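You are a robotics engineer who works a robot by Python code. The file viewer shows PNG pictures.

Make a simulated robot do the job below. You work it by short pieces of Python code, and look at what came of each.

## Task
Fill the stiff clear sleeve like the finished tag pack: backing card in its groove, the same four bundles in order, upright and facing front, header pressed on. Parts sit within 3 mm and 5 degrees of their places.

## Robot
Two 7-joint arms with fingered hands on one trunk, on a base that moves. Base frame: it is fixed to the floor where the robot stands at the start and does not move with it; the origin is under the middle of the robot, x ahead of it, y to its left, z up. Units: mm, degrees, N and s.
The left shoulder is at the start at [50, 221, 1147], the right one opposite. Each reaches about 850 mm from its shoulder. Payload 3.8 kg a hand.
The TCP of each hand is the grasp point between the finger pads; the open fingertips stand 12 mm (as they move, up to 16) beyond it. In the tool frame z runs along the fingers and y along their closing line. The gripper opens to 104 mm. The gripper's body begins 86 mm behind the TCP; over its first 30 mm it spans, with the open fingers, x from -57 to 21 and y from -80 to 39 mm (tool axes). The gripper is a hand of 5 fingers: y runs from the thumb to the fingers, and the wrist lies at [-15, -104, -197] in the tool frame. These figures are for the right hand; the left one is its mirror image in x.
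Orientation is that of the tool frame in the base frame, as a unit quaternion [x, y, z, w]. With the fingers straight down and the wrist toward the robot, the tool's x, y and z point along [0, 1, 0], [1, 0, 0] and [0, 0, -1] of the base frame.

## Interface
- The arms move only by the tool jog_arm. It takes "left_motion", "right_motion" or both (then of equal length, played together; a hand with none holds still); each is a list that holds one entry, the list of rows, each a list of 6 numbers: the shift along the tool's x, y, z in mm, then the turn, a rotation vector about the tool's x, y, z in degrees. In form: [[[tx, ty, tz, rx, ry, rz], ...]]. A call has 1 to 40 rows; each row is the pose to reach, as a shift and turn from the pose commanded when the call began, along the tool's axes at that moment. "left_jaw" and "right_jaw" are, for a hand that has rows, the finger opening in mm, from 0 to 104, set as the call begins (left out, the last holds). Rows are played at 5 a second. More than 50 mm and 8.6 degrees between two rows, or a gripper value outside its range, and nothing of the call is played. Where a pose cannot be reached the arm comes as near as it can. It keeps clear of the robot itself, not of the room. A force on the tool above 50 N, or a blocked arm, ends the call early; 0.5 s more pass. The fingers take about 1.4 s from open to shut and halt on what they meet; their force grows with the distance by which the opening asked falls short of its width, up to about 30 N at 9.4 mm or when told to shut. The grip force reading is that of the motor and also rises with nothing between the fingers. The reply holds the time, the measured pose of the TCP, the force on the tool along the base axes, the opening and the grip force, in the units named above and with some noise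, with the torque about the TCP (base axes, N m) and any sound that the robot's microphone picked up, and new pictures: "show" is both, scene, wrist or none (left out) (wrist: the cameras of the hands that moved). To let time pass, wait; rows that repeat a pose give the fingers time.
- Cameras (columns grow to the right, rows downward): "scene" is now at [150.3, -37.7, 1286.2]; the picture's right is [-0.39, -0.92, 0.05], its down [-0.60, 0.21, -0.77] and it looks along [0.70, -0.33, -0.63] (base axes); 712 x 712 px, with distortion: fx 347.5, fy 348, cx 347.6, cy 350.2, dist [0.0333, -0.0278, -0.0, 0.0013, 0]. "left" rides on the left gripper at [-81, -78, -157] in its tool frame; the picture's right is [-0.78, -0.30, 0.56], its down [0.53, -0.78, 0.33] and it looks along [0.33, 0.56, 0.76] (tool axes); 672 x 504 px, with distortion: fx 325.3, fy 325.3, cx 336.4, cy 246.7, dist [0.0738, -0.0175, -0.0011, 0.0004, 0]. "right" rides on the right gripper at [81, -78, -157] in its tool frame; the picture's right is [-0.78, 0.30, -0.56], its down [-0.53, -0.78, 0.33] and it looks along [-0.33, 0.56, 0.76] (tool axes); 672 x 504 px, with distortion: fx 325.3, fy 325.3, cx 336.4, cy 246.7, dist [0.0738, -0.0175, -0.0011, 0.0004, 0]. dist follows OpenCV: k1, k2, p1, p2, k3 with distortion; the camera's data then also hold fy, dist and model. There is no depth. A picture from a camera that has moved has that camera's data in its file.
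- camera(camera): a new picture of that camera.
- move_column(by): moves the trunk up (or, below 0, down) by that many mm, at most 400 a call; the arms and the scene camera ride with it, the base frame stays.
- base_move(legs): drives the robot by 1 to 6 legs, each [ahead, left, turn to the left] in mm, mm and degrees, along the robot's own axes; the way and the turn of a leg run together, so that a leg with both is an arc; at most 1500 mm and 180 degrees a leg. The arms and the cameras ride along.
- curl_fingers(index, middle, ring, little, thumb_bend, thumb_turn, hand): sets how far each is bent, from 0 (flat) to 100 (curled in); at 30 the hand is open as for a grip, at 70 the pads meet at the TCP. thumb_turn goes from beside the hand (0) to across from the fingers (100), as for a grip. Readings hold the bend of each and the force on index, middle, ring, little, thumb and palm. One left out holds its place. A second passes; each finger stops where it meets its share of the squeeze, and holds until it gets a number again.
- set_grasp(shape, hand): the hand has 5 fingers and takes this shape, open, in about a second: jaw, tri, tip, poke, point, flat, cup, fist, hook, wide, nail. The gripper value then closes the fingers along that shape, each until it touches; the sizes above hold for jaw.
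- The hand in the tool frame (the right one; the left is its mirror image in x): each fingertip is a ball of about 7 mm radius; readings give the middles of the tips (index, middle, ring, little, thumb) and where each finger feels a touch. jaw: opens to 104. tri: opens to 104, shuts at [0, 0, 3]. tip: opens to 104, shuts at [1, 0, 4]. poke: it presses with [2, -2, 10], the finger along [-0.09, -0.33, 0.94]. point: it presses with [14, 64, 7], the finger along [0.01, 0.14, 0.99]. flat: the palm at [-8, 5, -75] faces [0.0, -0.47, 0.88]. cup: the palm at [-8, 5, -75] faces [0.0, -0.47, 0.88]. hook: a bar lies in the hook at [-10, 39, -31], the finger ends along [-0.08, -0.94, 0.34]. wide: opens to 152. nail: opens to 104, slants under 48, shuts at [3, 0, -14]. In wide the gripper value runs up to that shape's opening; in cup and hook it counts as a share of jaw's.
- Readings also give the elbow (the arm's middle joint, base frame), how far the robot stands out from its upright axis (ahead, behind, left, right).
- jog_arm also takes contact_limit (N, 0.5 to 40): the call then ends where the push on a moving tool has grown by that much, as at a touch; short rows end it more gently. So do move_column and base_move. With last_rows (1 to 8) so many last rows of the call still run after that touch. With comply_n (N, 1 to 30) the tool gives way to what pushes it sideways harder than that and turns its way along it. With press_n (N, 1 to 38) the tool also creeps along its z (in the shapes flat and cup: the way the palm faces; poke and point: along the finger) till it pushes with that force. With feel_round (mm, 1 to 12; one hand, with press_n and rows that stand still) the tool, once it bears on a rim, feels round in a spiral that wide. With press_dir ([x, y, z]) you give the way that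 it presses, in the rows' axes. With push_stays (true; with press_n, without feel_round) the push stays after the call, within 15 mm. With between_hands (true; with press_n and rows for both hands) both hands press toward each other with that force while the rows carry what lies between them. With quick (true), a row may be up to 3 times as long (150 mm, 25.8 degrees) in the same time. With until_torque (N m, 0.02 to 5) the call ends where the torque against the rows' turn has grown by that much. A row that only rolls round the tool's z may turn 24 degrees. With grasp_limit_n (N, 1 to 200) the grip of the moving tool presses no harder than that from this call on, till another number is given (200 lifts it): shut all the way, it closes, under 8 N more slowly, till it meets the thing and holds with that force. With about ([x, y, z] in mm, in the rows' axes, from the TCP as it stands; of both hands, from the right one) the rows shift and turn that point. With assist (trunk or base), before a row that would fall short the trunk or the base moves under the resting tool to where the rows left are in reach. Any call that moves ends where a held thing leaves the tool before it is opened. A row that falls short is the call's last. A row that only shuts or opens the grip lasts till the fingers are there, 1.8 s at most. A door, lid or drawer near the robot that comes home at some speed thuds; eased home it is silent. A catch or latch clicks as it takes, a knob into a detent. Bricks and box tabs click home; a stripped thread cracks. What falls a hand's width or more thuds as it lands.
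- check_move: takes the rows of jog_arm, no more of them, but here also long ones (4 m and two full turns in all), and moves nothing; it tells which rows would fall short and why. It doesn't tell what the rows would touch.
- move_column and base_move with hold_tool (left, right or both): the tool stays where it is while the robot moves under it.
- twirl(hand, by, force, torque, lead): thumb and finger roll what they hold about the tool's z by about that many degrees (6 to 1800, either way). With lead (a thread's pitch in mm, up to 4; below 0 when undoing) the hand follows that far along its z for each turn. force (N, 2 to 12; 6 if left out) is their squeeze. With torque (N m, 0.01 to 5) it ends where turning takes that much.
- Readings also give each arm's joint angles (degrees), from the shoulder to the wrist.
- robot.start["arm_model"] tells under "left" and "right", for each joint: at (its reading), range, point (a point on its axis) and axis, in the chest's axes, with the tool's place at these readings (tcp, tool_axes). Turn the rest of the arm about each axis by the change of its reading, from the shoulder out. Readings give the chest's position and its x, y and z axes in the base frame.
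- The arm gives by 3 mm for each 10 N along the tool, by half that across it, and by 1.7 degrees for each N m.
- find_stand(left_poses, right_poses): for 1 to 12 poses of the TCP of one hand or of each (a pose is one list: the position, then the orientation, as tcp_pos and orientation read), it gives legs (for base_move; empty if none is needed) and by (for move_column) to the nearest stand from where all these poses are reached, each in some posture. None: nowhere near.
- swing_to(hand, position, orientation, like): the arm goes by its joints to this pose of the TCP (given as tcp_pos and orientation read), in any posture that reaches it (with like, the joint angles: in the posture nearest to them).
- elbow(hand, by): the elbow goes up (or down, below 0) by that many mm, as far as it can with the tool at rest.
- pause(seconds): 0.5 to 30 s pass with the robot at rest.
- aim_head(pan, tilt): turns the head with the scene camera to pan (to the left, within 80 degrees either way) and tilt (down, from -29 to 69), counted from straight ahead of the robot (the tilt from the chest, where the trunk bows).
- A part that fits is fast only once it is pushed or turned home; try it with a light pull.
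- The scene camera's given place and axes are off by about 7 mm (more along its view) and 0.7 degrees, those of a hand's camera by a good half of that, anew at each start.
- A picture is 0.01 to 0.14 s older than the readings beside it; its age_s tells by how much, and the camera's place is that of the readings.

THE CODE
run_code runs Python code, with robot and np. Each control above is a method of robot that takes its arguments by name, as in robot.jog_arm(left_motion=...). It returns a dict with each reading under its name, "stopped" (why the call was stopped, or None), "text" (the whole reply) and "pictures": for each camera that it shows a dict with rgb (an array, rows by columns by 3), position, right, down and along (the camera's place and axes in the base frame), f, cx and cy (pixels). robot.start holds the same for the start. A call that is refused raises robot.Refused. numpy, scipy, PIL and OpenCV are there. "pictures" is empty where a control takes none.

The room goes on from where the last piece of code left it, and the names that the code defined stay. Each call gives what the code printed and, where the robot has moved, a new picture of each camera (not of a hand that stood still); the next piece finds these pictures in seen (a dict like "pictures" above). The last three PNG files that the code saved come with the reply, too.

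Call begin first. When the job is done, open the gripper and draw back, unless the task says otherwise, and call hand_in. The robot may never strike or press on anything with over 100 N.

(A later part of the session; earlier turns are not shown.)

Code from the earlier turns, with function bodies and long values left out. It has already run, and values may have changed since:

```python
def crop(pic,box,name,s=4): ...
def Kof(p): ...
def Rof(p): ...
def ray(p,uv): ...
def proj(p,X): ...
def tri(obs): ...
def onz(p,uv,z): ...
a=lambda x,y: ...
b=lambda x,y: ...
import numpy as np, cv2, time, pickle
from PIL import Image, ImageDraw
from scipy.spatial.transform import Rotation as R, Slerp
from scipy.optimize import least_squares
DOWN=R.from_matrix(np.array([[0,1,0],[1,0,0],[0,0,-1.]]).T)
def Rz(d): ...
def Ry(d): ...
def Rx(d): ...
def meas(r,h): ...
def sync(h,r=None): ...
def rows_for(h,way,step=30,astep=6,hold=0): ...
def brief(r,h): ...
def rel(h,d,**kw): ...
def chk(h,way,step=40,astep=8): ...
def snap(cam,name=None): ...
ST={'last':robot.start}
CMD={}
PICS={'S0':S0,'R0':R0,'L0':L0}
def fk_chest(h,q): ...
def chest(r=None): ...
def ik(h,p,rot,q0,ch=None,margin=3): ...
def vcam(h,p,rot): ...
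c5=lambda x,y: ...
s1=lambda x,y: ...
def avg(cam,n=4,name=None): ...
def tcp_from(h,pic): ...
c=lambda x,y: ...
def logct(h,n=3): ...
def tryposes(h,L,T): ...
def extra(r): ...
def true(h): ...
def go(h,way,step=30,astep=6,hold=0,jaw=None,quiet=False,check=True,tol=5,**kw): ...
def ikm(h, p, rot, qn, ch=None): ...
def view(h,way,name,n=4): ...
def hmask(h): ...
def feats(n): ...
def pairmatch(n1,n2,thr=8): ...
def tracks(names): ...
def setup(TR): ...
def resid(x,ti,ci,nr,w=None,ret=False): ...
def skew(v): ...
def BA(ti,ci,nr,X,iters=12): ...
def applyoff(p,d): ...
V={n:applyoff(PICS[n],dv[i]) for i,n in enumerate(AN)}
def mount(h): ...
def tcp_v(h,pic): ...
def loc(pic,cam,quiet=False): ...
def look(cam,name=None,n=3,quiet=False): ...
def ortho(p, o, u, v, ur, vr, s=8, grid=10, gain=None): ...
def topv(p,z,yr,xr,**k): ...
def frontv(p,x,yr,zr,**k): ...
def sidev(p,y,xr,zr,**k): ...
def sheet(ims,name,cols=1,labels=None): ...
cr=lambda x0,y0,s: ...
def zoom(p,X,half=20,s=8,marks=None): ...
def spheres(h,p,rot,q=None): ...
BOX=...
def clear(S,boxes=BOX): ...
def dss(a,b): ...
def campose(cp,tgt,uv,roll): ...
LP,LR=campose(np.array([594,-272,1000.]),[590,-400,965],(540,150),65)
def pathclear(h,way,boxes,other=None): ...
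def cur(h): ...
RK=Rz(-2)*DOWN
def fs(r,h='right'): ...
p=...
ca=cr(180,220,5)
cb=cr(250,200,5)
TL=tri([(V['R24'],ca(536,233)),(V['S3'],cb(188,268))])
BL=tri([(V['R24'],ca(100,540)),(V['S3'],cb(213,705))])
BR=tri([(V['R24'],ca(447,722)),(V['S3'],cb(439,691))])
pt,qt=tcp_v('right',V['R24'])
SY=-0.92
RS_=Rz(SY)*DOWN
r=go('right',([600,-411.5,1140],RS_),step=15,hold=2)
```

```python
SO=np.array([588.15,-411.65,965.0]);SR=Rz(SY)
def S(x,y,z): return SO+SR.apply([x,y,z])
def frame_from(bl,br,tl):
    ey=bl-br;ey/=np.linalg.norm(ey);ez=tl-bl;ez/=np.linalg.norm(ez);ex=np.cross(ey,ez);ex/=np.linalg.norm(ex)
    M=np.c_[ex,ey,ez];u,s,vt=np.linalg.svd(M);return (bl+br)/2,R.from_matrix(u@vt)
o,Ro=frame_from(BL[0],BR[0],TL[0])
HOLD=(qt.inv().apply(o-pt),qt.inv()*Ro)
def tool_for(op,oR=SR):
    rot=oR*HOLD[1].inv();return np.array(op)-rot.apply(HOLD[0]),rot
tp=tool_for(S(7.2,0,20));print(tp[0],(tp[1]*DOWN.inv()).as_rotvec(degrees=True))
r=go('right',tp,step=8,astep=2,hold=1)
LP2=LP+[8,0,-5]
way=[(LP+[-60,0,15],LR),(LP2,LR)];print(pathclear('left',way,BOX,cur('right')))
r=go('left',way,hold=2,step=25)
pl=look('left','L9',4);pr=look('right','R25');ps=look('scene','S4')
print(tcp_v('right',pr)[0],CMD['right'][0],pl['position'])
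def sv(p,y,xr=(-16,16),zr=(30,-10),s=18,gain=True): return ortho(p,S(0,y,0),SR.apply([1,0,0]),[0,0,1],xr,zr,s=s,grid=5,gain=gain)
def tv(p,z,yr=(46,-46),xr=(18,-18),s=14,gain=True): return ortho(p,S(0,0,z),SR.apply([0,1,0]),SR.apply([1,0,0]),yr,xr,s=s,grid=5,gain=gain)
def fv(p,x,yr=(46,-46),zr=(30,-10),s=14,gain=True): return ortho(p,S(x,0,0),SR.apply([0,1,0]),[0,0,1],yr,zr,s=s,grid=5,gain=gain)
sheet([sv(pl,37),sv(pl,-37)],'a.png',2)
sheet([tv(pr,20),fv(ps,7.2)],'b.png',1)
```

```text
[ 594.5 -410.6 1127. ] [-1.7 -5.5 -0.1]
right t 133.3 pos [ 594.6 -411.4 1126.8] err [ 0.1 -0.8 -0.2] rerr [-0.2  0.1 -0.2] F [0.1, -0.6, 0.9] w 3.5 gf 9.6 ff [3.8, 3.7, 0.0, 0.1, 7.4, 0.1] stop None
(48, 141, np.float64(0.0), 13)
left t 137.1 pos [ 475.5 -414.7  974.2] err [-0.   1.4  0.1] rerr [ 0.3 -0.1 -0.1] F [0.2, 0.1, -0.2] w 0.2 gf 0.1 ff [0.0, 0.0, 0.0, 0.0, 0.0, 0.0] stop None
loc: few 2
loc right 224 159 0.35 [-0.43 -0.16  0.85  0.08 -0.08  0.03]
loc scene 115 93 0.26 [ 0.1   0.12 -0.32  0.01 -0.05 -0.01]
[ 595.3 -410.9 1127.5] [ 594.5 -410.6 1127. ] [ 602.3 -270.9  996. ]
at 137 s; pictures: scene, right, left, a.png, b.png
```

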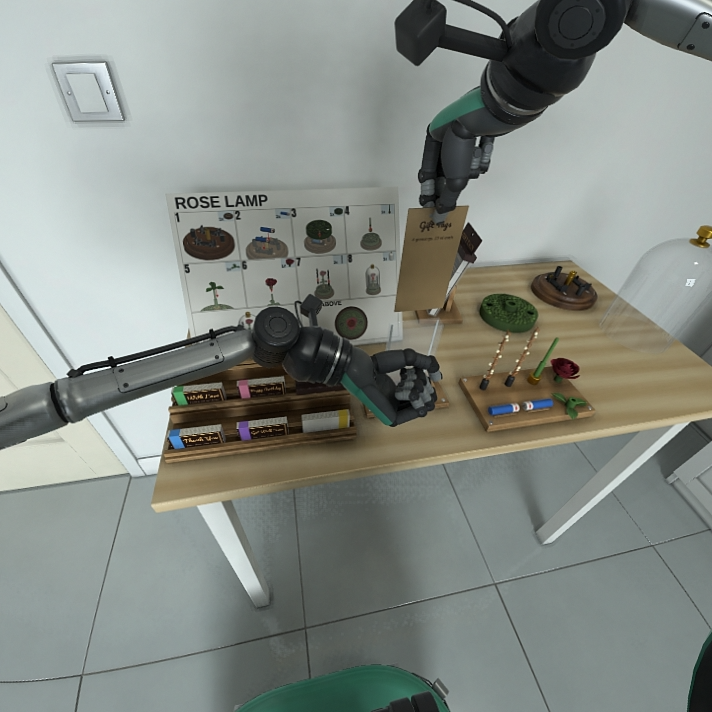

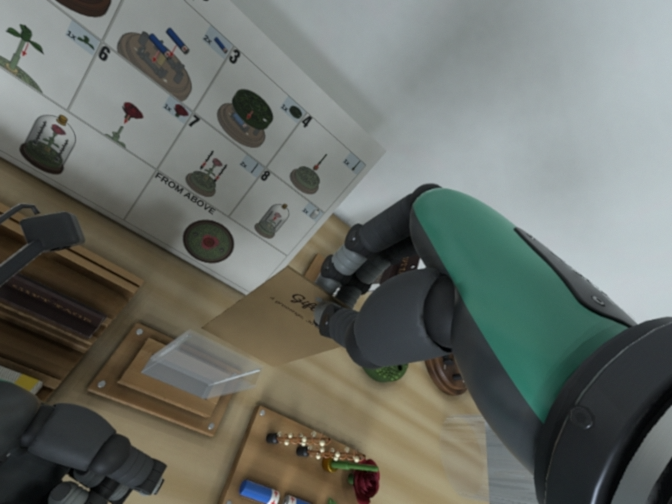

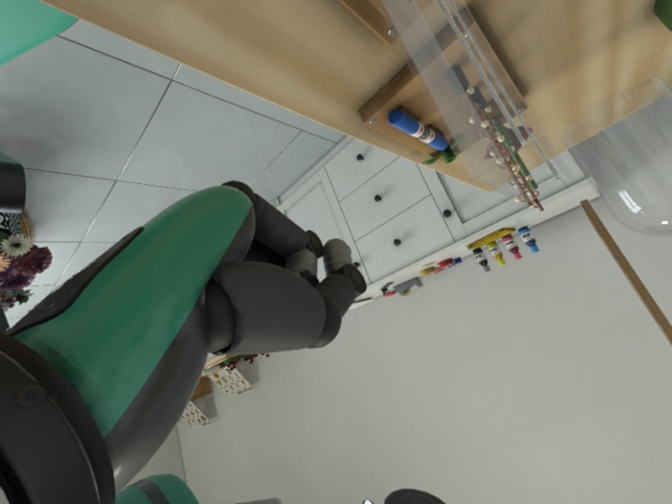

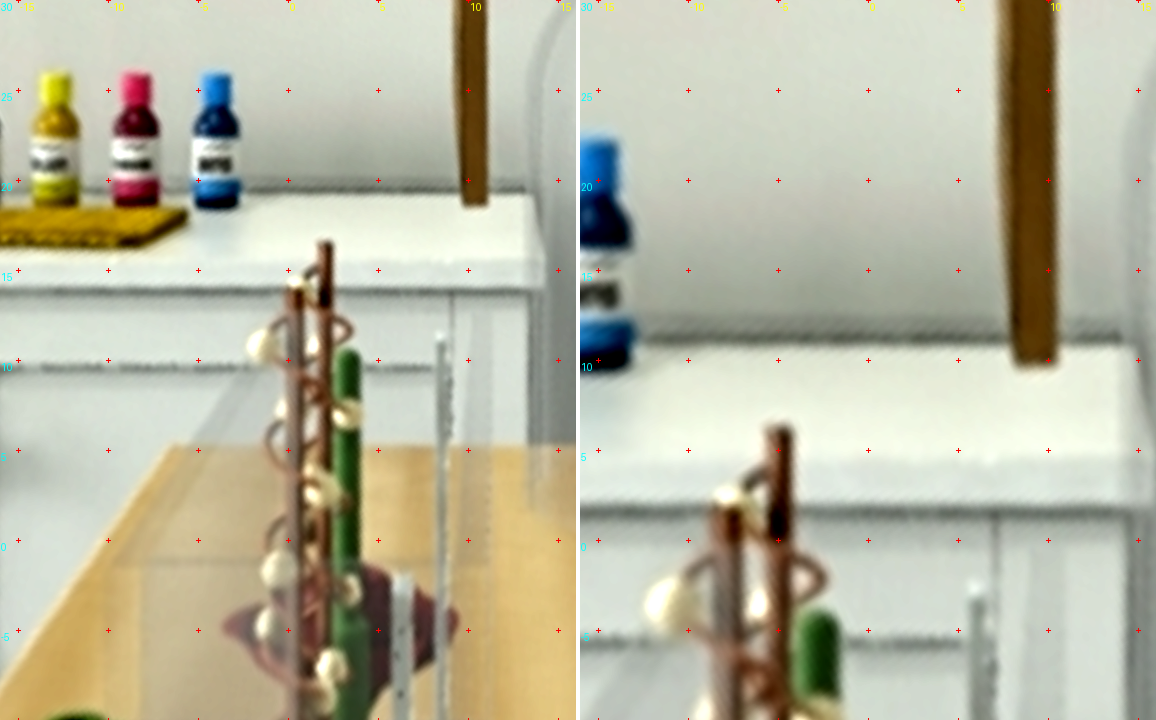

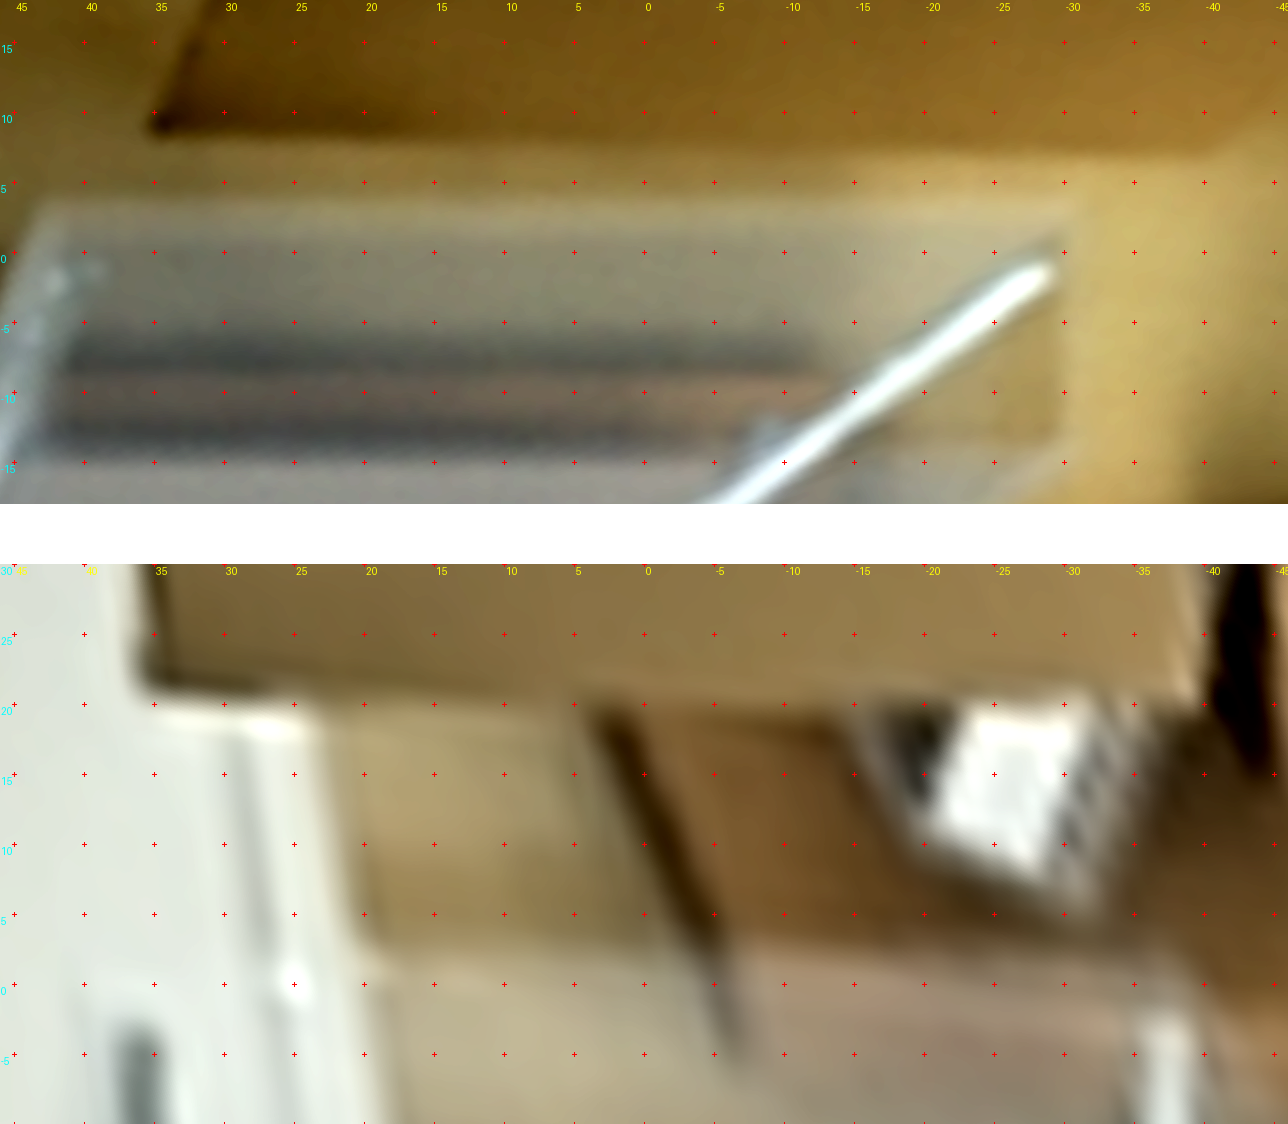

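```python
from scipy.ndimage import map_coordinates, gaussian_filter
def regpts(p,pairs,sig=(1,1,1,.15,.15,.15),px=0.15):
    X=np.array([a for a,b in pairs]);U=np.array([b for a,b in pairs]);sig=np.array(sig)
    s=least_squares(lambda x:np.r_[(proj(applyoff(p,x),X)-U).ravel()/px,x/sig],np.zeros(6));print('reg',np.round(s.x,2).tolist())
    return applyoff(p,s.x)
def regL(p,near,far):
    # near: (rib x, rim z) read at plane y=37 ; far: (rib x, rib top z) at y=-37
    return regpts(p,[(S(5.45,37,0),proj(p,S(near[0],37,near[1]))[0]),(S(5.45,-37,-2),proj(p,S(far[0],-37,far[1]))[0])])
def box_edges(dims):
    dx,dy,dz=dims;lo=np.array([-dx/2,-dy/2,0]);hi=np.array([dx/2,dy/2,dz]);E=[]
    for ax in range(3):
        o=[k for k in range(3) if k!=ax]
        for s1 in(0,1):
            for s2 in(0,1):
                a_=lo.copy();a_[o[0]]=(lo,hi)[s1][o[0]];a_[o[1]]=(lo,hi)[s2][o[1]];b_=a_.copy();b_[ax]=hi[ax]
                n1=np.zeros(3);n1[o[0]]=2*s1-1;n2=np.zeros(3);n2[o[1]]=2*s2-1;E.append((a_,b_,n1,n2))
    return E
def fitbox(pics,o,Ro,dims,free=(1,),search=(3,2,1.2,1.2),inner=False,excl=None,zmin=None,prior=(3,3,3,2,2,2),verbose=True,mingrad=3):
    dims=np.array(dims,float);o=np.array(o,float);ims=[gaussian_filter(p['rgb'].astype(float),(0.5,0.5,0)) for p in pics];o0,R0_,d0=o.copy(),Ro,dims.copy()
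    for sr in search:
        obs=[]
        for k,p in enumerate(pics):
            cl=Ro.inv().apply(p['position']-o)
            for ei,(a_,b_,n1,n2) in enumerate(box_edges(dims)):
                f1=(cl-a_)@n1>0;f2=(cl-a_)@n2>0
                if not(f1!=f2 or (inner and f1 and f2)): continue
                uv=proj(p,o+Ro.apply([a_,b_]));L=np.linalg.norm(uv[1]-uv[0])
                if L<4: continue
                t=np.linspace(0,1,int(min(L/2,60))+2)[1:-1] if L>8 else np.array([.5]);Pl=a_+(b_-a_)*t[:,None];Pw=o+Ro.apply(Pl)
                U=proj(p,Pw);T=proj(p,Pw+Ro.apply(b_-a_)*1e-3)-U;T/=np.linalg.norm(T,axis=1)[:,None];N=np.c_[-T[:,1],T[:,0]]
                cz=(Pw-p['position'])@Rof(p);ok=(cz[:,2]>20)&(np.hypot(cz[:,0],cz[:,1])<1.35*cz[:,2])&(U[:,0]>4)&(U[:,1]>4)&(U[:,0]<p['rgb'].shape[1]-5)&(U[:,1]<p['rgb'].shape[0]-5)
                if excl: ok&=~excl(k,Pl,U)
                if zmin is not None: ok&=Pw[:,2]>zmin
                ss=np.arange(-sr-.5,sr+.51,.1)
                for i in np.where(ok)[0]:
                    pr_=0
                    for dt in(-.8,0,.8):
                        xy=U[i]+ss[:,None]*N[i]+dt*T[i];pr_=pr_+np.stack([map_coordinates(ims[k][...,c],[xy[:,1],xy[:,0]],order=1) for c in range(3)],1)/3
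                    g=np.linalg.norm(pr_[10:]-pr_[:-10],axis=1);sm=ss[5:-5];j=g.argmax()
                    if j in(0,len(g)-1) or g[j]<mingrad: continue
                    ww=np.clip(g-0.75*g[j],0,None)*(np.abs(sm-sm[j])<1.0);d_=(ww*sm).sum()/ww.sum()
                    obs.append((k,ei,t[i],U[i]+d_*N[i],N[i],min(1,g[j]/25)))
        K=np.array([x[0] for x in obs]);EI=np.array([x[1] for x in obs]);TT=np.array([x[2] for x in obs]);UU=np.array([x[3] for x in obs]);NN=np.array([x[4] for x in obs]);W=np.array([x[5] for x in obs])
        def unpack(x):
            dd=d0.copy();dd[list(free)]+=x[6:];return o0+x[:3],R.from_rotvec(np.radians(x[3:6]))*R0_,dd
        def res_(x):
            o_,R_,dd=unpack(x);E=box_edges(dd);A_=np.array([e[0] for e in E]);B_=np.array([e[1] for e in E]);Pw=o_+R_.apply(A_[EI]+(B_[EI]-A_[EI])*TT[:,None]);e=np.zeros(len(K))
            for k,p in enumerate(pics):
                m=K==k
                if m.any(): e[m]=((proj(p,Pw[m])-UU[m])*NN[m]).sum(1)
            return e
        x0=np.r_[o-o0,(Ro*R0_.inv()).as_rotvec(degrees=True),(dims-d0)[list(free)]]
        s=least_squares(lambda x:np.r_[res_(x)*W/0.3,x[:6]/np.array(prior),x[6:]/2],x0,loss='cauchy',f_scale=1.0)
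        o,Ro,dims=unpack(s.x);e=res_(s.x)
    if verbose:
        print('fit: pos(S)',np.round(SR.inv().apply(o-SO),2).tolist(),'world',o,'rot(S)',np.round((SR.inv()*Ro).as_rotvec(degrees=True),2).tolist(),'dims',np.round(dims,2).tolist())
        print('   ',[(k,ei,int(((K==k)&(EI==ei)).sum()),round(float(np.median(e[(K==k)&(EI==ei)])),2)) for k in range(len(pics)) for ei in range(12) if ((K==k)&(EI==ei)).any()])
    return o,Ro,dims
def overlay(p,o,Ro,dims,half=60,s=5,ctr=None):
    c_=o+Ro.apply([0,0,min(dims[2]/2,25)]) if ctr is None else ctr
    uv=proj(p,c_)[0];x0,y0=int(uv[0])-half,int(uv[1])-half
    im=Image.fromarray(p['rgb']).crop((x0,y0,x0+2*half,y0+2*half)).resize((2*half*s,)*2,Image.BICUBIC);D=ImageDraw.Draw(im)
    for a_,b_,_,_ in box_edges(dims):
        n=max(2,int(np.linalg.norm(b_-a_)/3))
        for m in proj(p,o+Ro.apply(a_+(b_-a_)*np.linspace(0,1,n)[:,None])):
            xx,yy=(m[0]-x0+.5)*s,(m[1]-y0+.5)*s;D.ellipse([xx-1,yy-1,xx+1,yy+1],fill=(255,0,255))
    return im
pl2=regL(pl,(6.3,-1.3),(6.0,-2.3))
def exc(k,Pl,U): return ((k==1)&(Pl[:,2]>70)&(Pl[:,1]<15))|((k==2)&(Pl[:,2]>140)&(np.abs(Pl[:,1])<20))
o,Ro,dm=fitbox([pl2,pr,ps],S(8.4,-2,20),Rz(-1.4)*SR,(1.3,74.5,148),free=(0,1,2),excl=exc)
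sheet([overlay(p,o,Ro,dm,80,4,o+[0,0,50]) for p in(pl2,pr,ps)],'a.png',3)
```

```text
reg [1.13, 1.82, 2.32, 0.39, 0.01, -0.34]
fit: pos(S) [8.43, -2.49, 19.27] world [ 596.5 -414.3  984.3] rot(S) [-0.92, -0.34, -1.61] dims [1.41, 74.78, 147.63]
    [(0, 4, 13, -0.09), (0, 8, 20, 0.01), (0, 11, 12, 0.01), (1, 4, 40, 0.14), (1, 7, 12, 0.07), (1, 8, 25, -0.18), (1, 11, 51, 0.0), (2, 4, 23, -0.05), (2, 7, 6, -0.85), (2, 8, 44, 0.04), (2, 11, 51, -0.03)]
at 137 s; pictures: a.png
```

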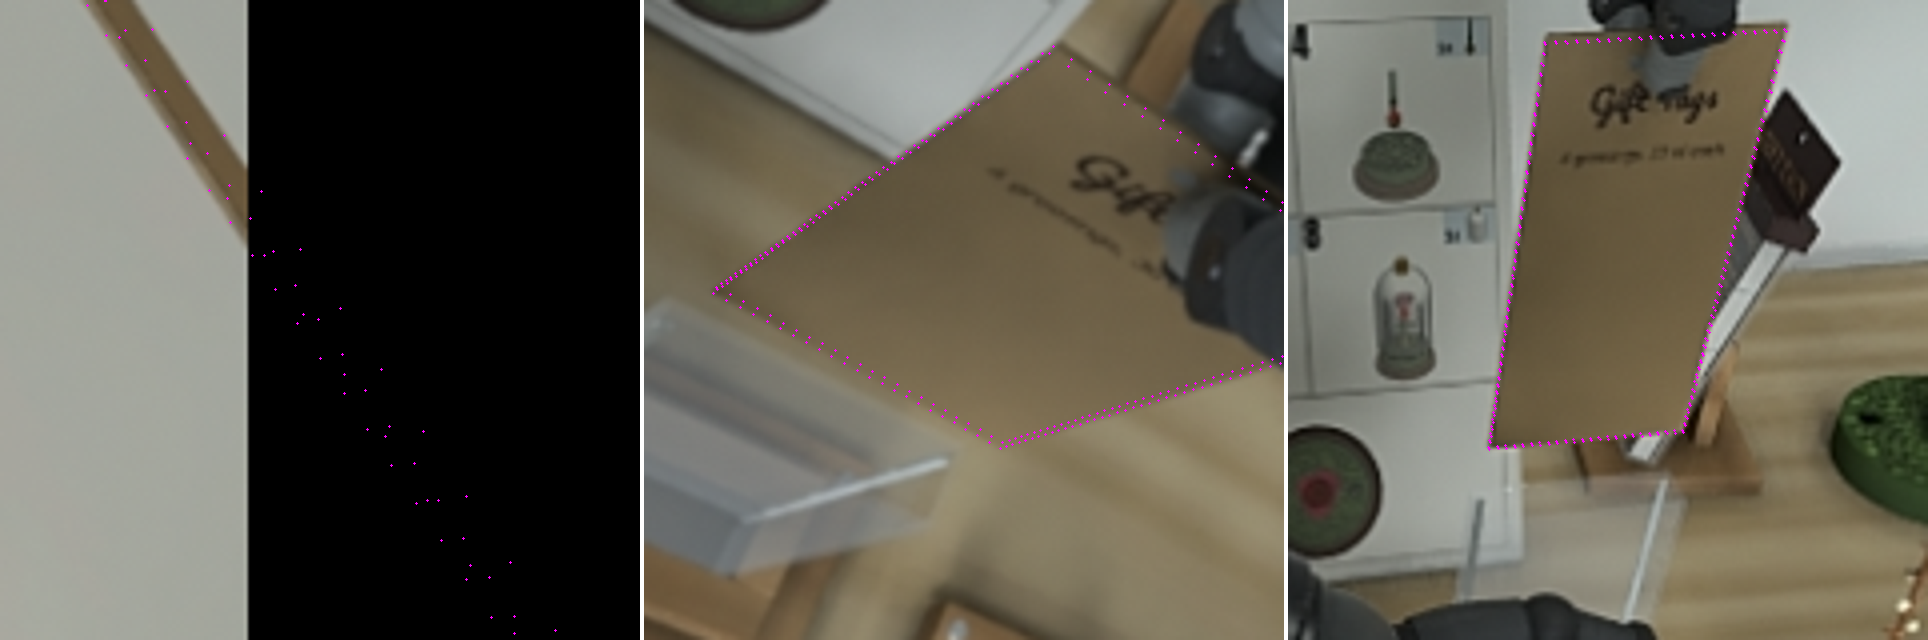

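```python
ns=['R1','R4','R5','R6','R7','R8','R13','R18','R19','R20','R25','L2','L4','S2']
def excs(k,Pl,U): return (Pl[:,2]<25)
os_,Rs_,ds_=fitbox([V[n] for n in ns],S(0,0,-135),SR,(21,79.5,135),free=(0,1,2),search=(1.5,1.2,1.0),excl=excs,mingrad=2,prior=(1,1,0.01,1,1,1))
def prof(p,P0,dirv,along,rng_=(-45,45),n=901):
    t=np.linspace(*rng_,n);acc=0
    for a_ in along:
        uv=proj(p,np.array(P0)+t[:,None]*np.array(dirv)+np.array(a_));acc=acc+map_coordinates(p['rgb'].astype(float).mean(2),[uv[:,1],uv[:,0]],order=3)
    return t,acc/len(along)
import matplotlib;matplotlib.use('Agg');import matplotlib.pyplot as plt
fig,ax=plt.subplots(2,2,figsize=(14,9))
for n in['R7','R8','R20','R1']:
    t,v=prof(V[n],S(4.95,0,0),SR.apply([0,1,0]),[[0,0,-z] for z in range(5,16)])
    ax[0,0].plot(t,v,label=n);ax[0,1].plot(t,v)
for n in['R4','R5','R19']:
    t,v=prof(V[n],S(0,0,0),SR.apply([0,1,0]),[SR.apply([x,0,0]) for x in range(-5,3)])
    ax[1,0].plot(t,v,label=n);ax[1,1].plot(t,v)
for i in(0,1):
    ax[i,0].set_xlim(44,30);ax[i,1].set_xlim(-30,-44);ax[i,0].legend();ax[i,0].grid();ax[i,1].grid()
plt.savefig('a.png',dpi=90)
```

```text
fit: pos(S) [0.08, 0.24, -135.0] world [ 588.2 -411.4  830. ] rot(S) [0.08, 0.07, 0.09] dims [20.35, 79.66, 134.48]
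    [(0, 1, 4, 0.08), (0, 3, 8, -0.21), (0, 7, 45, 0.18), (0, 8, 15, -0.01), (0, 9, 15, -0.12), (1, 1, 17, -0.16), (1, 3, 24, 0.43), (1, 5, 51, 0.04), (1, 7, 60, 0.39), (2, 1, 14, -0.43), (2, 3, 18, -0.06), (2, 5, 47, -0.09), (2, 7, 12, 0.06), (3, 1, 12, -0.26), (3, 5, 15, 0.25), (3, 9, 7, -0.45), (3, 10, 20, -0.02), (4, 1, 11, -0.06), (4, 3, 14, -0.04), (4, 7, 58, 0.0), (4, 8, 26, -0.01), (4, 9, 27, -0.04), (5, 1, 3, 0.12), (5, 3, 9, 0.25), (5, 8, 2, 0.17), (5, 9, 32, -0.14), (6, 1, 1, 0.19), (6, 7, 33, 0.14), (6, 8, 19, 0.29), (6, 11, 21, -0.18), (7, 3, 11, -0.24), (7, 7, 22, -0.39), (7, 9, 20, 0.23), (8, 3, 17, 0.22), (8, 5, 52, 0.5), (8, 7, 53, -0.46), (9, 1, 3, -0.21), (9, 3, 8, 0.24), (9, 7, 47, 0.08), (9, 8, 5, 0.26), (9, 9, 24, 0.07), (10, 1, 1, 0.1), (10, 7, 41, 0.03), (10, 8, 21, -0.06), (10, 11, 18, -0.06), (11, 1, 9, 0.59), (11, 7, 32, 0.04), (11, 8, 31, 0.36), (11, 11, 32, 0.02), (12, 1, 9, -0.16), (12, 7, 28, -0.05), (12, 8, 28, 0.41), (12, 11, 38, -0.01), (13, 1, 3, 0.13), (13, 7, 21, 0.02), (13, 8, 13, 0.4), (13, 11, 19, -0.22)]
Traceback (most recent call last):
  File "code41", line 10, in <module>
    import matplotlib;matplotlib.use('Agg');import matplotlib.pyplot as plt
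    ^^^^^^^^^^^^^^^^^
ModuleNotFoundError: No module named 'matplotlib'
at 137 s; pictures: none, as the robot has not moved
```

```python
def edges1d(t,v,lo,hi,k=3):
    g=np.gradient(gaussian_filter(v,2),t);m=np.where((t>lo)&(t<hi))[0];out=[]
    for i in m[1:-1]:
        if abs(g[i])>abs(g[i-1]) and abs(g[i])>=abs(g[i+1]) and abs(g[i])>1.5: out.append((round(float(t[i]),1),round(float(g[i]),0)))
    return out
for n in['R7','R8','R20','R1']:
    t,v=prof(V[n],S(4.95,0,0),SR.apply([0,1,0]),[[0,0,-z] for z in range(5,16)]);print(n,edges1d(t,v,31,44),edges1d(t,v,-44,-31))
for n in['R4','R5','R19']:
    t,v=prof(V[n],S(0,0,-0.3),SR.apply([0,1,0]),[SR.apply([x,0,0]) for x in range(-5,3)]);print(n,edges1d(t,v,35,44),edges1d(t,v,-44,-35))
```

```text
R7 [(34.8, 31.0), (38.1, -21.0), (41.3, -6.0)] [(-42.7, 2.0), (-41.7, 2.0), (-38.1, 25.0), (-34.9, -23.0)]
R8 [(34.6, 23.0), (38.2, -26.0), (43.1, -5.0)] [(-42.1, -4.0), (-40.0, 11.0), (-38.0, 25.0), (-34.9, -30.0)]
R20 [(34.7, 18.0), (38.3, -19.0), (42.8, -4.0)] [(-38.0, 27.0), (-34.8, -32.0)]
R1 [(34.7, 31.0), (38.3, -30.0), (40.8, -6.0)] [(-38.3, 30.0), (-34.7, -30.0)]
R4 [(36.5, -14.0), (38.0, -22.0), (39.0, 4.0), (40.1, -9.0), (41.8, 4.0), (42.7, 4.0)] [(-43.1, -4.0), (-39.9, 6.0), (-38.0, 18.0), (-36.5, -2.0)]
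R5 [(37.9, -18.0), (38.4, -22.0), (39.3, -23.0), (40.0, -26.0), (40.9, -18.0), (41.7, -20.0), (42.5, -22.0), (43.2, -18.0)] [(-42.9, -10.0), (-41.4, 16.0), (-40.0, 6.0), (-38.1, 15.0)]
R19 [(35.7, -8.0), (37.9, -26.0), (40.0, -10.0), (42.5, 5.0)] []
at 137 s; pictures: none, as the robot has not moved
```

```python
def regL(p,near,far):
    # near: (rib x, z of the rim's outer edge) read at plane y=37 ; far: (rib x, rib top z) at y=-37
    a1=proj(p,S(near[0],37,-3))[0];a2=proj(p,S(0,37,near[1]))[0]
    o_,d_=ray(p,a2);Pn=SR.inv().apply(o_-SO);dn=SR.inv().apply(d_);xo=(Pn+dn*(40-Pn[1])/dn[1])[0]-(near[0]-5.45)
    return regpts(p,[(S(5.45,37,-3-(near[1]+0.9)),a1),(S(xo,40,0),a2),(S(5.45,-37,-2),proj(p,S(far[0],-37,far[1]))[0])])
pl2=regL(pl,(6.3,-1.3),(6.0,-2.3))
CARD=(1.4,75,150)
o,Ro,dm=fitbox([pl2,pr,ps],o,Ro,CARD,free=(),excl=exc)
def sethold(o,Ro):
    global HOLD
    p,q=CMD['right'];HOLD=(q.inv().apply(o-p),q.inv()*Ro)
sethold(o,Ro)
r=go('right',tool_for(S(7.2,0,3)),step=4,astep=1,hold=2);fs(r)
pl=look('left','L10',4);pr=look('right','R26');ps=look('scene','S5')
sheet([sv(pl,37,zr=(20,-10)),sv(pl,-37,zr=(20,-10))],'a.png',2)
```

```text
reg [-0.63, 0.91, 0.69, 0.1, 0.17, -0.07]
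fit: pos(S) [8.47, -2.56, 19.19] world [ 596.6 -414.3  984.2] rot(S) [-0.91, -0.37, -1.65] dims [1.4, 75.0, 150.0]
    [(0, 2, 1, -0.06), (0, 4, 12, -0.01), (0, 8, 20, -0.01), (0, 11, 12, 0.06), (1, 4, 40, 0.17), (1, 7, 10, 0.14), (1, 8, 25, -0.03), (1, 11, 52, -0.06), (2, 4, 23, -0.06), (2, 7, 14, -0.11), (2, 8, 45, 0.21), (2, 11, 52, -0.05)]
right t 138.8 pos [ 595.2 -410.4 1109.1] err [ 1.1 -0.  -1.8] rerr [-0.1  0.1  0.3] F [-0.2, 0.2, -0.5] w 2.6 gf 9.9 ff [3.3, 4.0, 0.1, 0.0, 7.0, 0.0] stop None
w 2.6 gf 9.9 ff [3.3, 4.0, 0.1, 0.0, 7.0, 0.0] tips [[7.6, 5.8, 2.8], [-7.9, 4.8, 3.5]] [0.5, -6.1, 2.0] touch [[8.0, 0.9, 2.1], [-8.7, -0.2, 2.6], None, None, [0.2, -1.0, 2.8]] meanF [0.64, -0.09, -0.19]
loc: few 3
loc right 231 179 0.32 [ 0.04 -0.14  1.24 -0.02  0.15  0.19]
loc scene 115 95 0.25 [ 0.06  0.06 -0.15 -0.   -0.05  0.01]
at 139 s; pictures: scene, right, a.png
```

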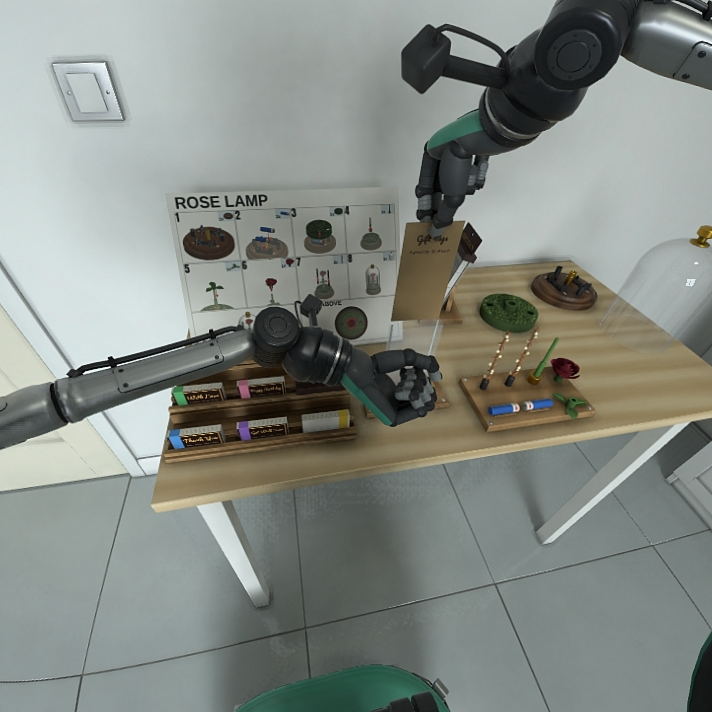

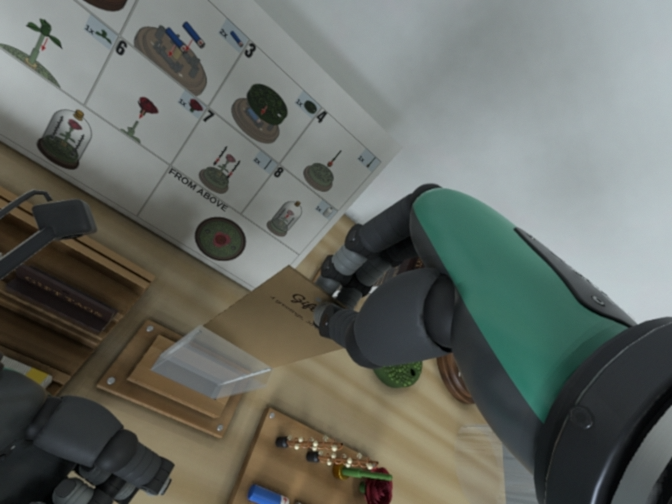

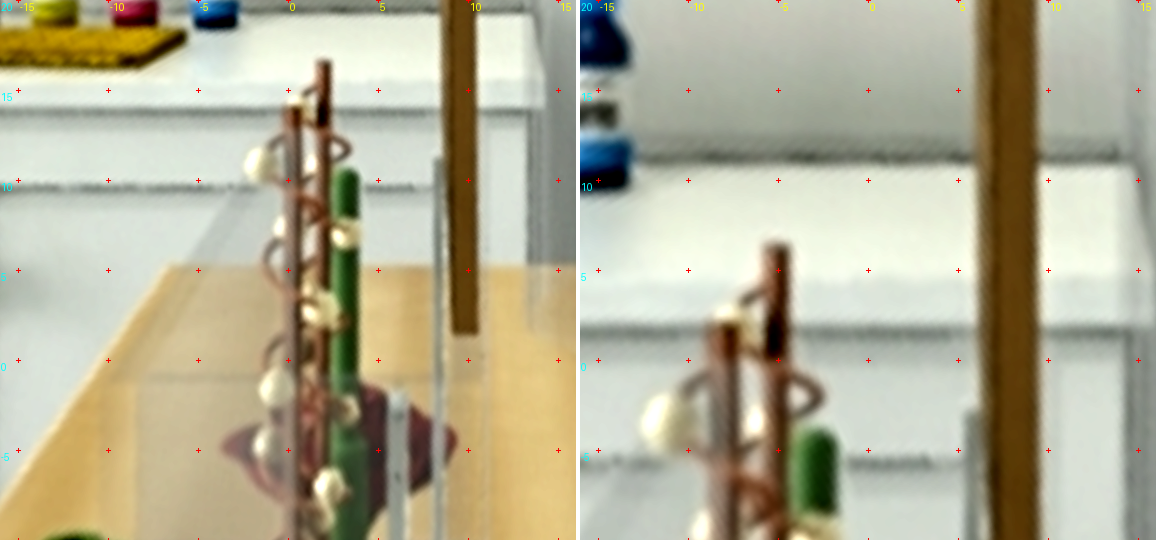

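```python
pl2=regL(pl,(6.1,-1.0),(5.8,-2.4))
o,Ro,dm=fitbox([pl2,pr,ps],S(8,0,2),Rz(-1)*SR,CARD,free=(),excl=exc)
for n in('R25','R26'):
    p_,q_=tcp_v('right',V[n]);print(n,p_,(q_*DOWN.inv()).as_rotvec(degrees=True))
print(CMD['right'][0],(CMD['right'][1]*DOWN.inv()).as_rotvec(degrees=True))
r=robot.pause(seconds=3);fs(r)
pl=look('left','L11',4);pr=look('right','R27');ps=look('scene','S6')
pl2=regL(pl,(6.1,-1.0),(5.8,-2.4))
o,Ro,dm=fitbox([pl2,pr,ps],o,Ro,CARD,free=(),excl=exc)
sheet([sv(pl2,37,zr=(20,-10)),sv(pl2,-37,zr=(20,-10))],'a.png',2)
sheet([Image.fromarray(PICS[n]['rgb']).crop((190,240,370,390)).resize((720,600),Image.BICUBIC) for n in('R25','R27')],'b.png',2)
```

```text
reg [-1.01, 0.32, 0.22, -0.06, 0.25, 0.05]
fit: pos(S) [7.75, 0.63, 2.38] world [ 595.9 -411.1  967.4] rot(S) [0.24, -0.53, -1.65] dims [1.4, 75.0, 150.0]
    [(0, 9, 18, -0.06), (1, 4, 40, -0.27), (1, 7, 13, -0.05), (1, 8, 27, -0.1), (1, 11, 52, -0.05), (2, 4, 21, 0.31), (2, 7, 12, 0.29), (2, 8, 44, 0.04), (2, 11, 49, 0.06)]
R25 [ 595.3 -410.9 1127.5] [-1.8 -5.3 -0.3]
R26 [ 595.2 -410.7 1110.1] [-0.7 -5.1  1.4]
[ 594.1 -410.4 1110.9] [-0.7 -5.1  1.5]
w 2.6 gf 10.3 ff [3.1, 3.9, 0.0, 0.0, 7.0, 0.1] tips [[7.6, 5.8, 2.8], [-7.9, 4.8, 3.5]] [0.5, -6.1, 2.0] touch [[7.9, 0.6, 2.0], [-9.1, 0.2, 2.8], None, None, [0.4, -0.6, 2.5]] meanF [0.06, 0.15, -0.15]
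loc: few 2
loc right 217 168 0.31 [ 0.06  0.2   1.22  0.07  0.01 -0.03]
loc scene 116 93 0.28 [ 0.06  0.02 -0.19 -0.01 -0.04  0.02]
reg [-1.01, 0.32, 0.22, -0.06, 0.25, 0.05]
fit: pos(S) [8.03, 0.46, 1.27] world [ 596.2 -411.3  966.3] rot(S) [0.21, -0.45, -1.85] dims [1.4, 75.0, 150.0]
    [(0, 2, 1, -0.58), (0, 4, 22, 0.05), (0, 8, 28, 0.0), (0, 11, 20, 0.04), (1, 4, 39, -0.01), (1, 7, 13, 0.16), (1, 8, 27, -0.02), (1, 11, 52, 0.01), (2, 4, 22, 0.08), (2, 7, 12, -0.14), (2, 8, 44, 0.07), (2, 11, 49, -0.05)]
at 142 s; pictures: scene, a.png, b.png
```

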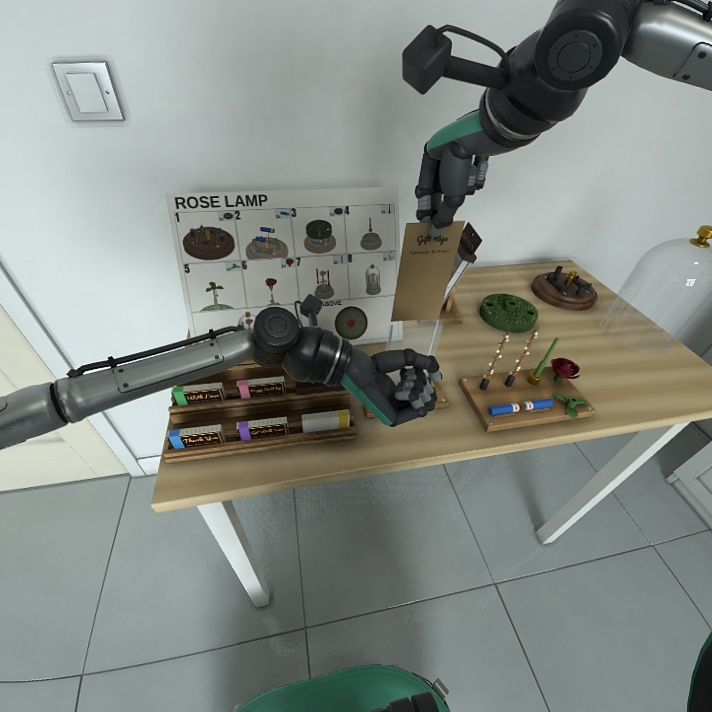

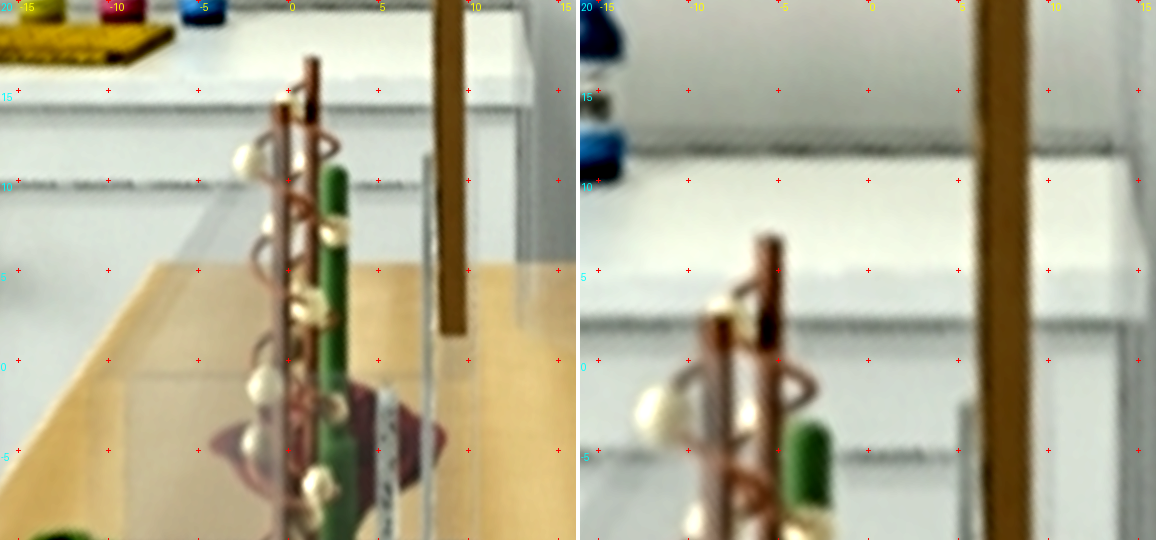

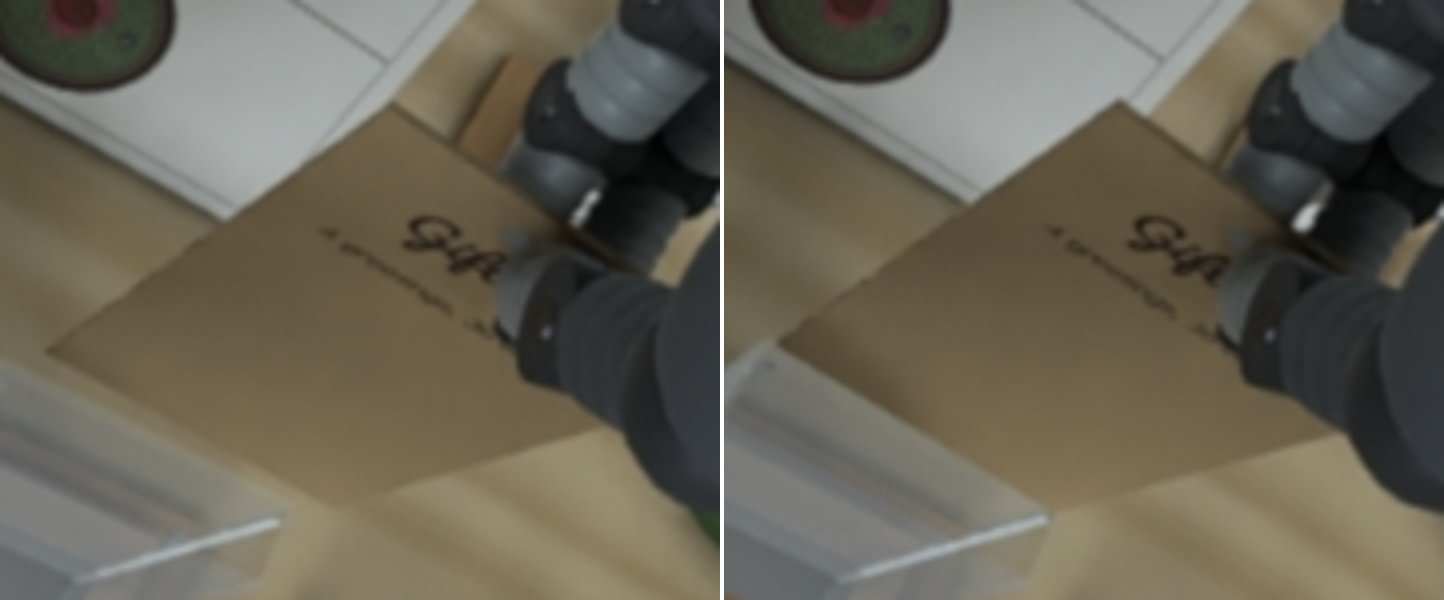

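```python
sethold(o,Ro)
r=go('right',tool_for(S(7.2,0,2.0)),step=2,astep=0.5,hold=3);fs(r)
cnt=[30]
def look3(n=4):
    cnt[0]+=1;k=cnt[0]
    return look('left','L%d'%k,n,True),look('right','R%d'%k,n,True),look('scene','S%d'%k,2,True)
def track_left(p,ref):
    # ref: registered earlier left picture; align by features (left hand nearly in the same place)
    g=lambda q:cv2.cvtColor(q['rgb'],cv2.COLOR_RGB2GRAY)
    m=hmask('left').copy();m[330:]=0
    pts=cv2.goodFeaturesToTrack(g(ref),200,0.02,6,mask=m)
    n_,st,er=cv2.calcOpticalFlowPyrLK(g(ref),g(p),pts,None,winSize=(15,15),maxLevel=2)
    d=(n_-pts)[st[:,0]==1,0];near=(pts[st[:,0]==1,0,1]<220)&(pts[st[:,0]==1,0,0]>350);print('left flow',np.round(np.median(d,0),2).tolist(),np.round(np.median(d[near],0),2).tolist())
    q=dict(ref);q['rgb']=p['rgb'];return q
LREF=pl2
pl,pr,ps=look3();pl2=track_left(pl,LREF)
o,Ro,dm=fitbox([pl2,pr,ps],S(7.2,0,2),SR,CARD,free=(),excl=exc,search=(4,3,2,1.2,1.2))
sheet([sv(pl2,37,zr=(20,-10)),sv(pl2,-37,zr=(20,-10))],'a.png',2)
sheet([tv(pr,0),fv(ps,7.2,zr=(15,-10))],'b.png',1)
```

```text
right t 143.3 pos [ 594.8 -411.4 1111.6] err [ 0.4 -1.  -0. ] rerr [ 0.3 -0.3  0.1] F [0.7, 0.5, -0.3] w 3.2 gf 9.2 ff [3.3, 4.3, 0.0, 0.1, 7.6, 0.0] stop None
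w 3.2 gf 9.2 ff [3.3, 4.3, 0.0, 0.1, 7.6, 0.0] tips [[9.1, 6.8, 3.6], [-9.0, 6.2, 3.0]] [0.5, -6.1, 2.0] touch [[9.6, 1.6, 1.2], [-7.7, 1.2, 3.5], None, None, [-0.1, 0.2, 1.8]] meanF [0.01, 0.05, -0.44]
loc: few 2
left flow [0.009999999776482582, 0.05999999865889549] [-0.05000000074505806, 0.12999999523162842]
fit: pos(S) [8.12, 2.77, 3.64] world [ 596.3 -409.   968.6] rot(S) [1.04, -0.35, 1.55] dims [1.4, 75.0, 150.0]
    [(0, 2, 1, 0.73), (0, 6, 22, 0.14), (0, 9, 21, 0.06), (0, 10, 24, 0.01), (1, 4, 40, -0.09), (1, 7, 14, 0.2), (1, 8, 27, 0.13), (1, 11, 53, 0.05), (2, 4, 17, 0.26), (2, 7, 11, 0.01), (2, 8, 44, 0.06), (2, 11, 50, -0.14)]
at 143 s; pictures: scene, a.png, b.png
```

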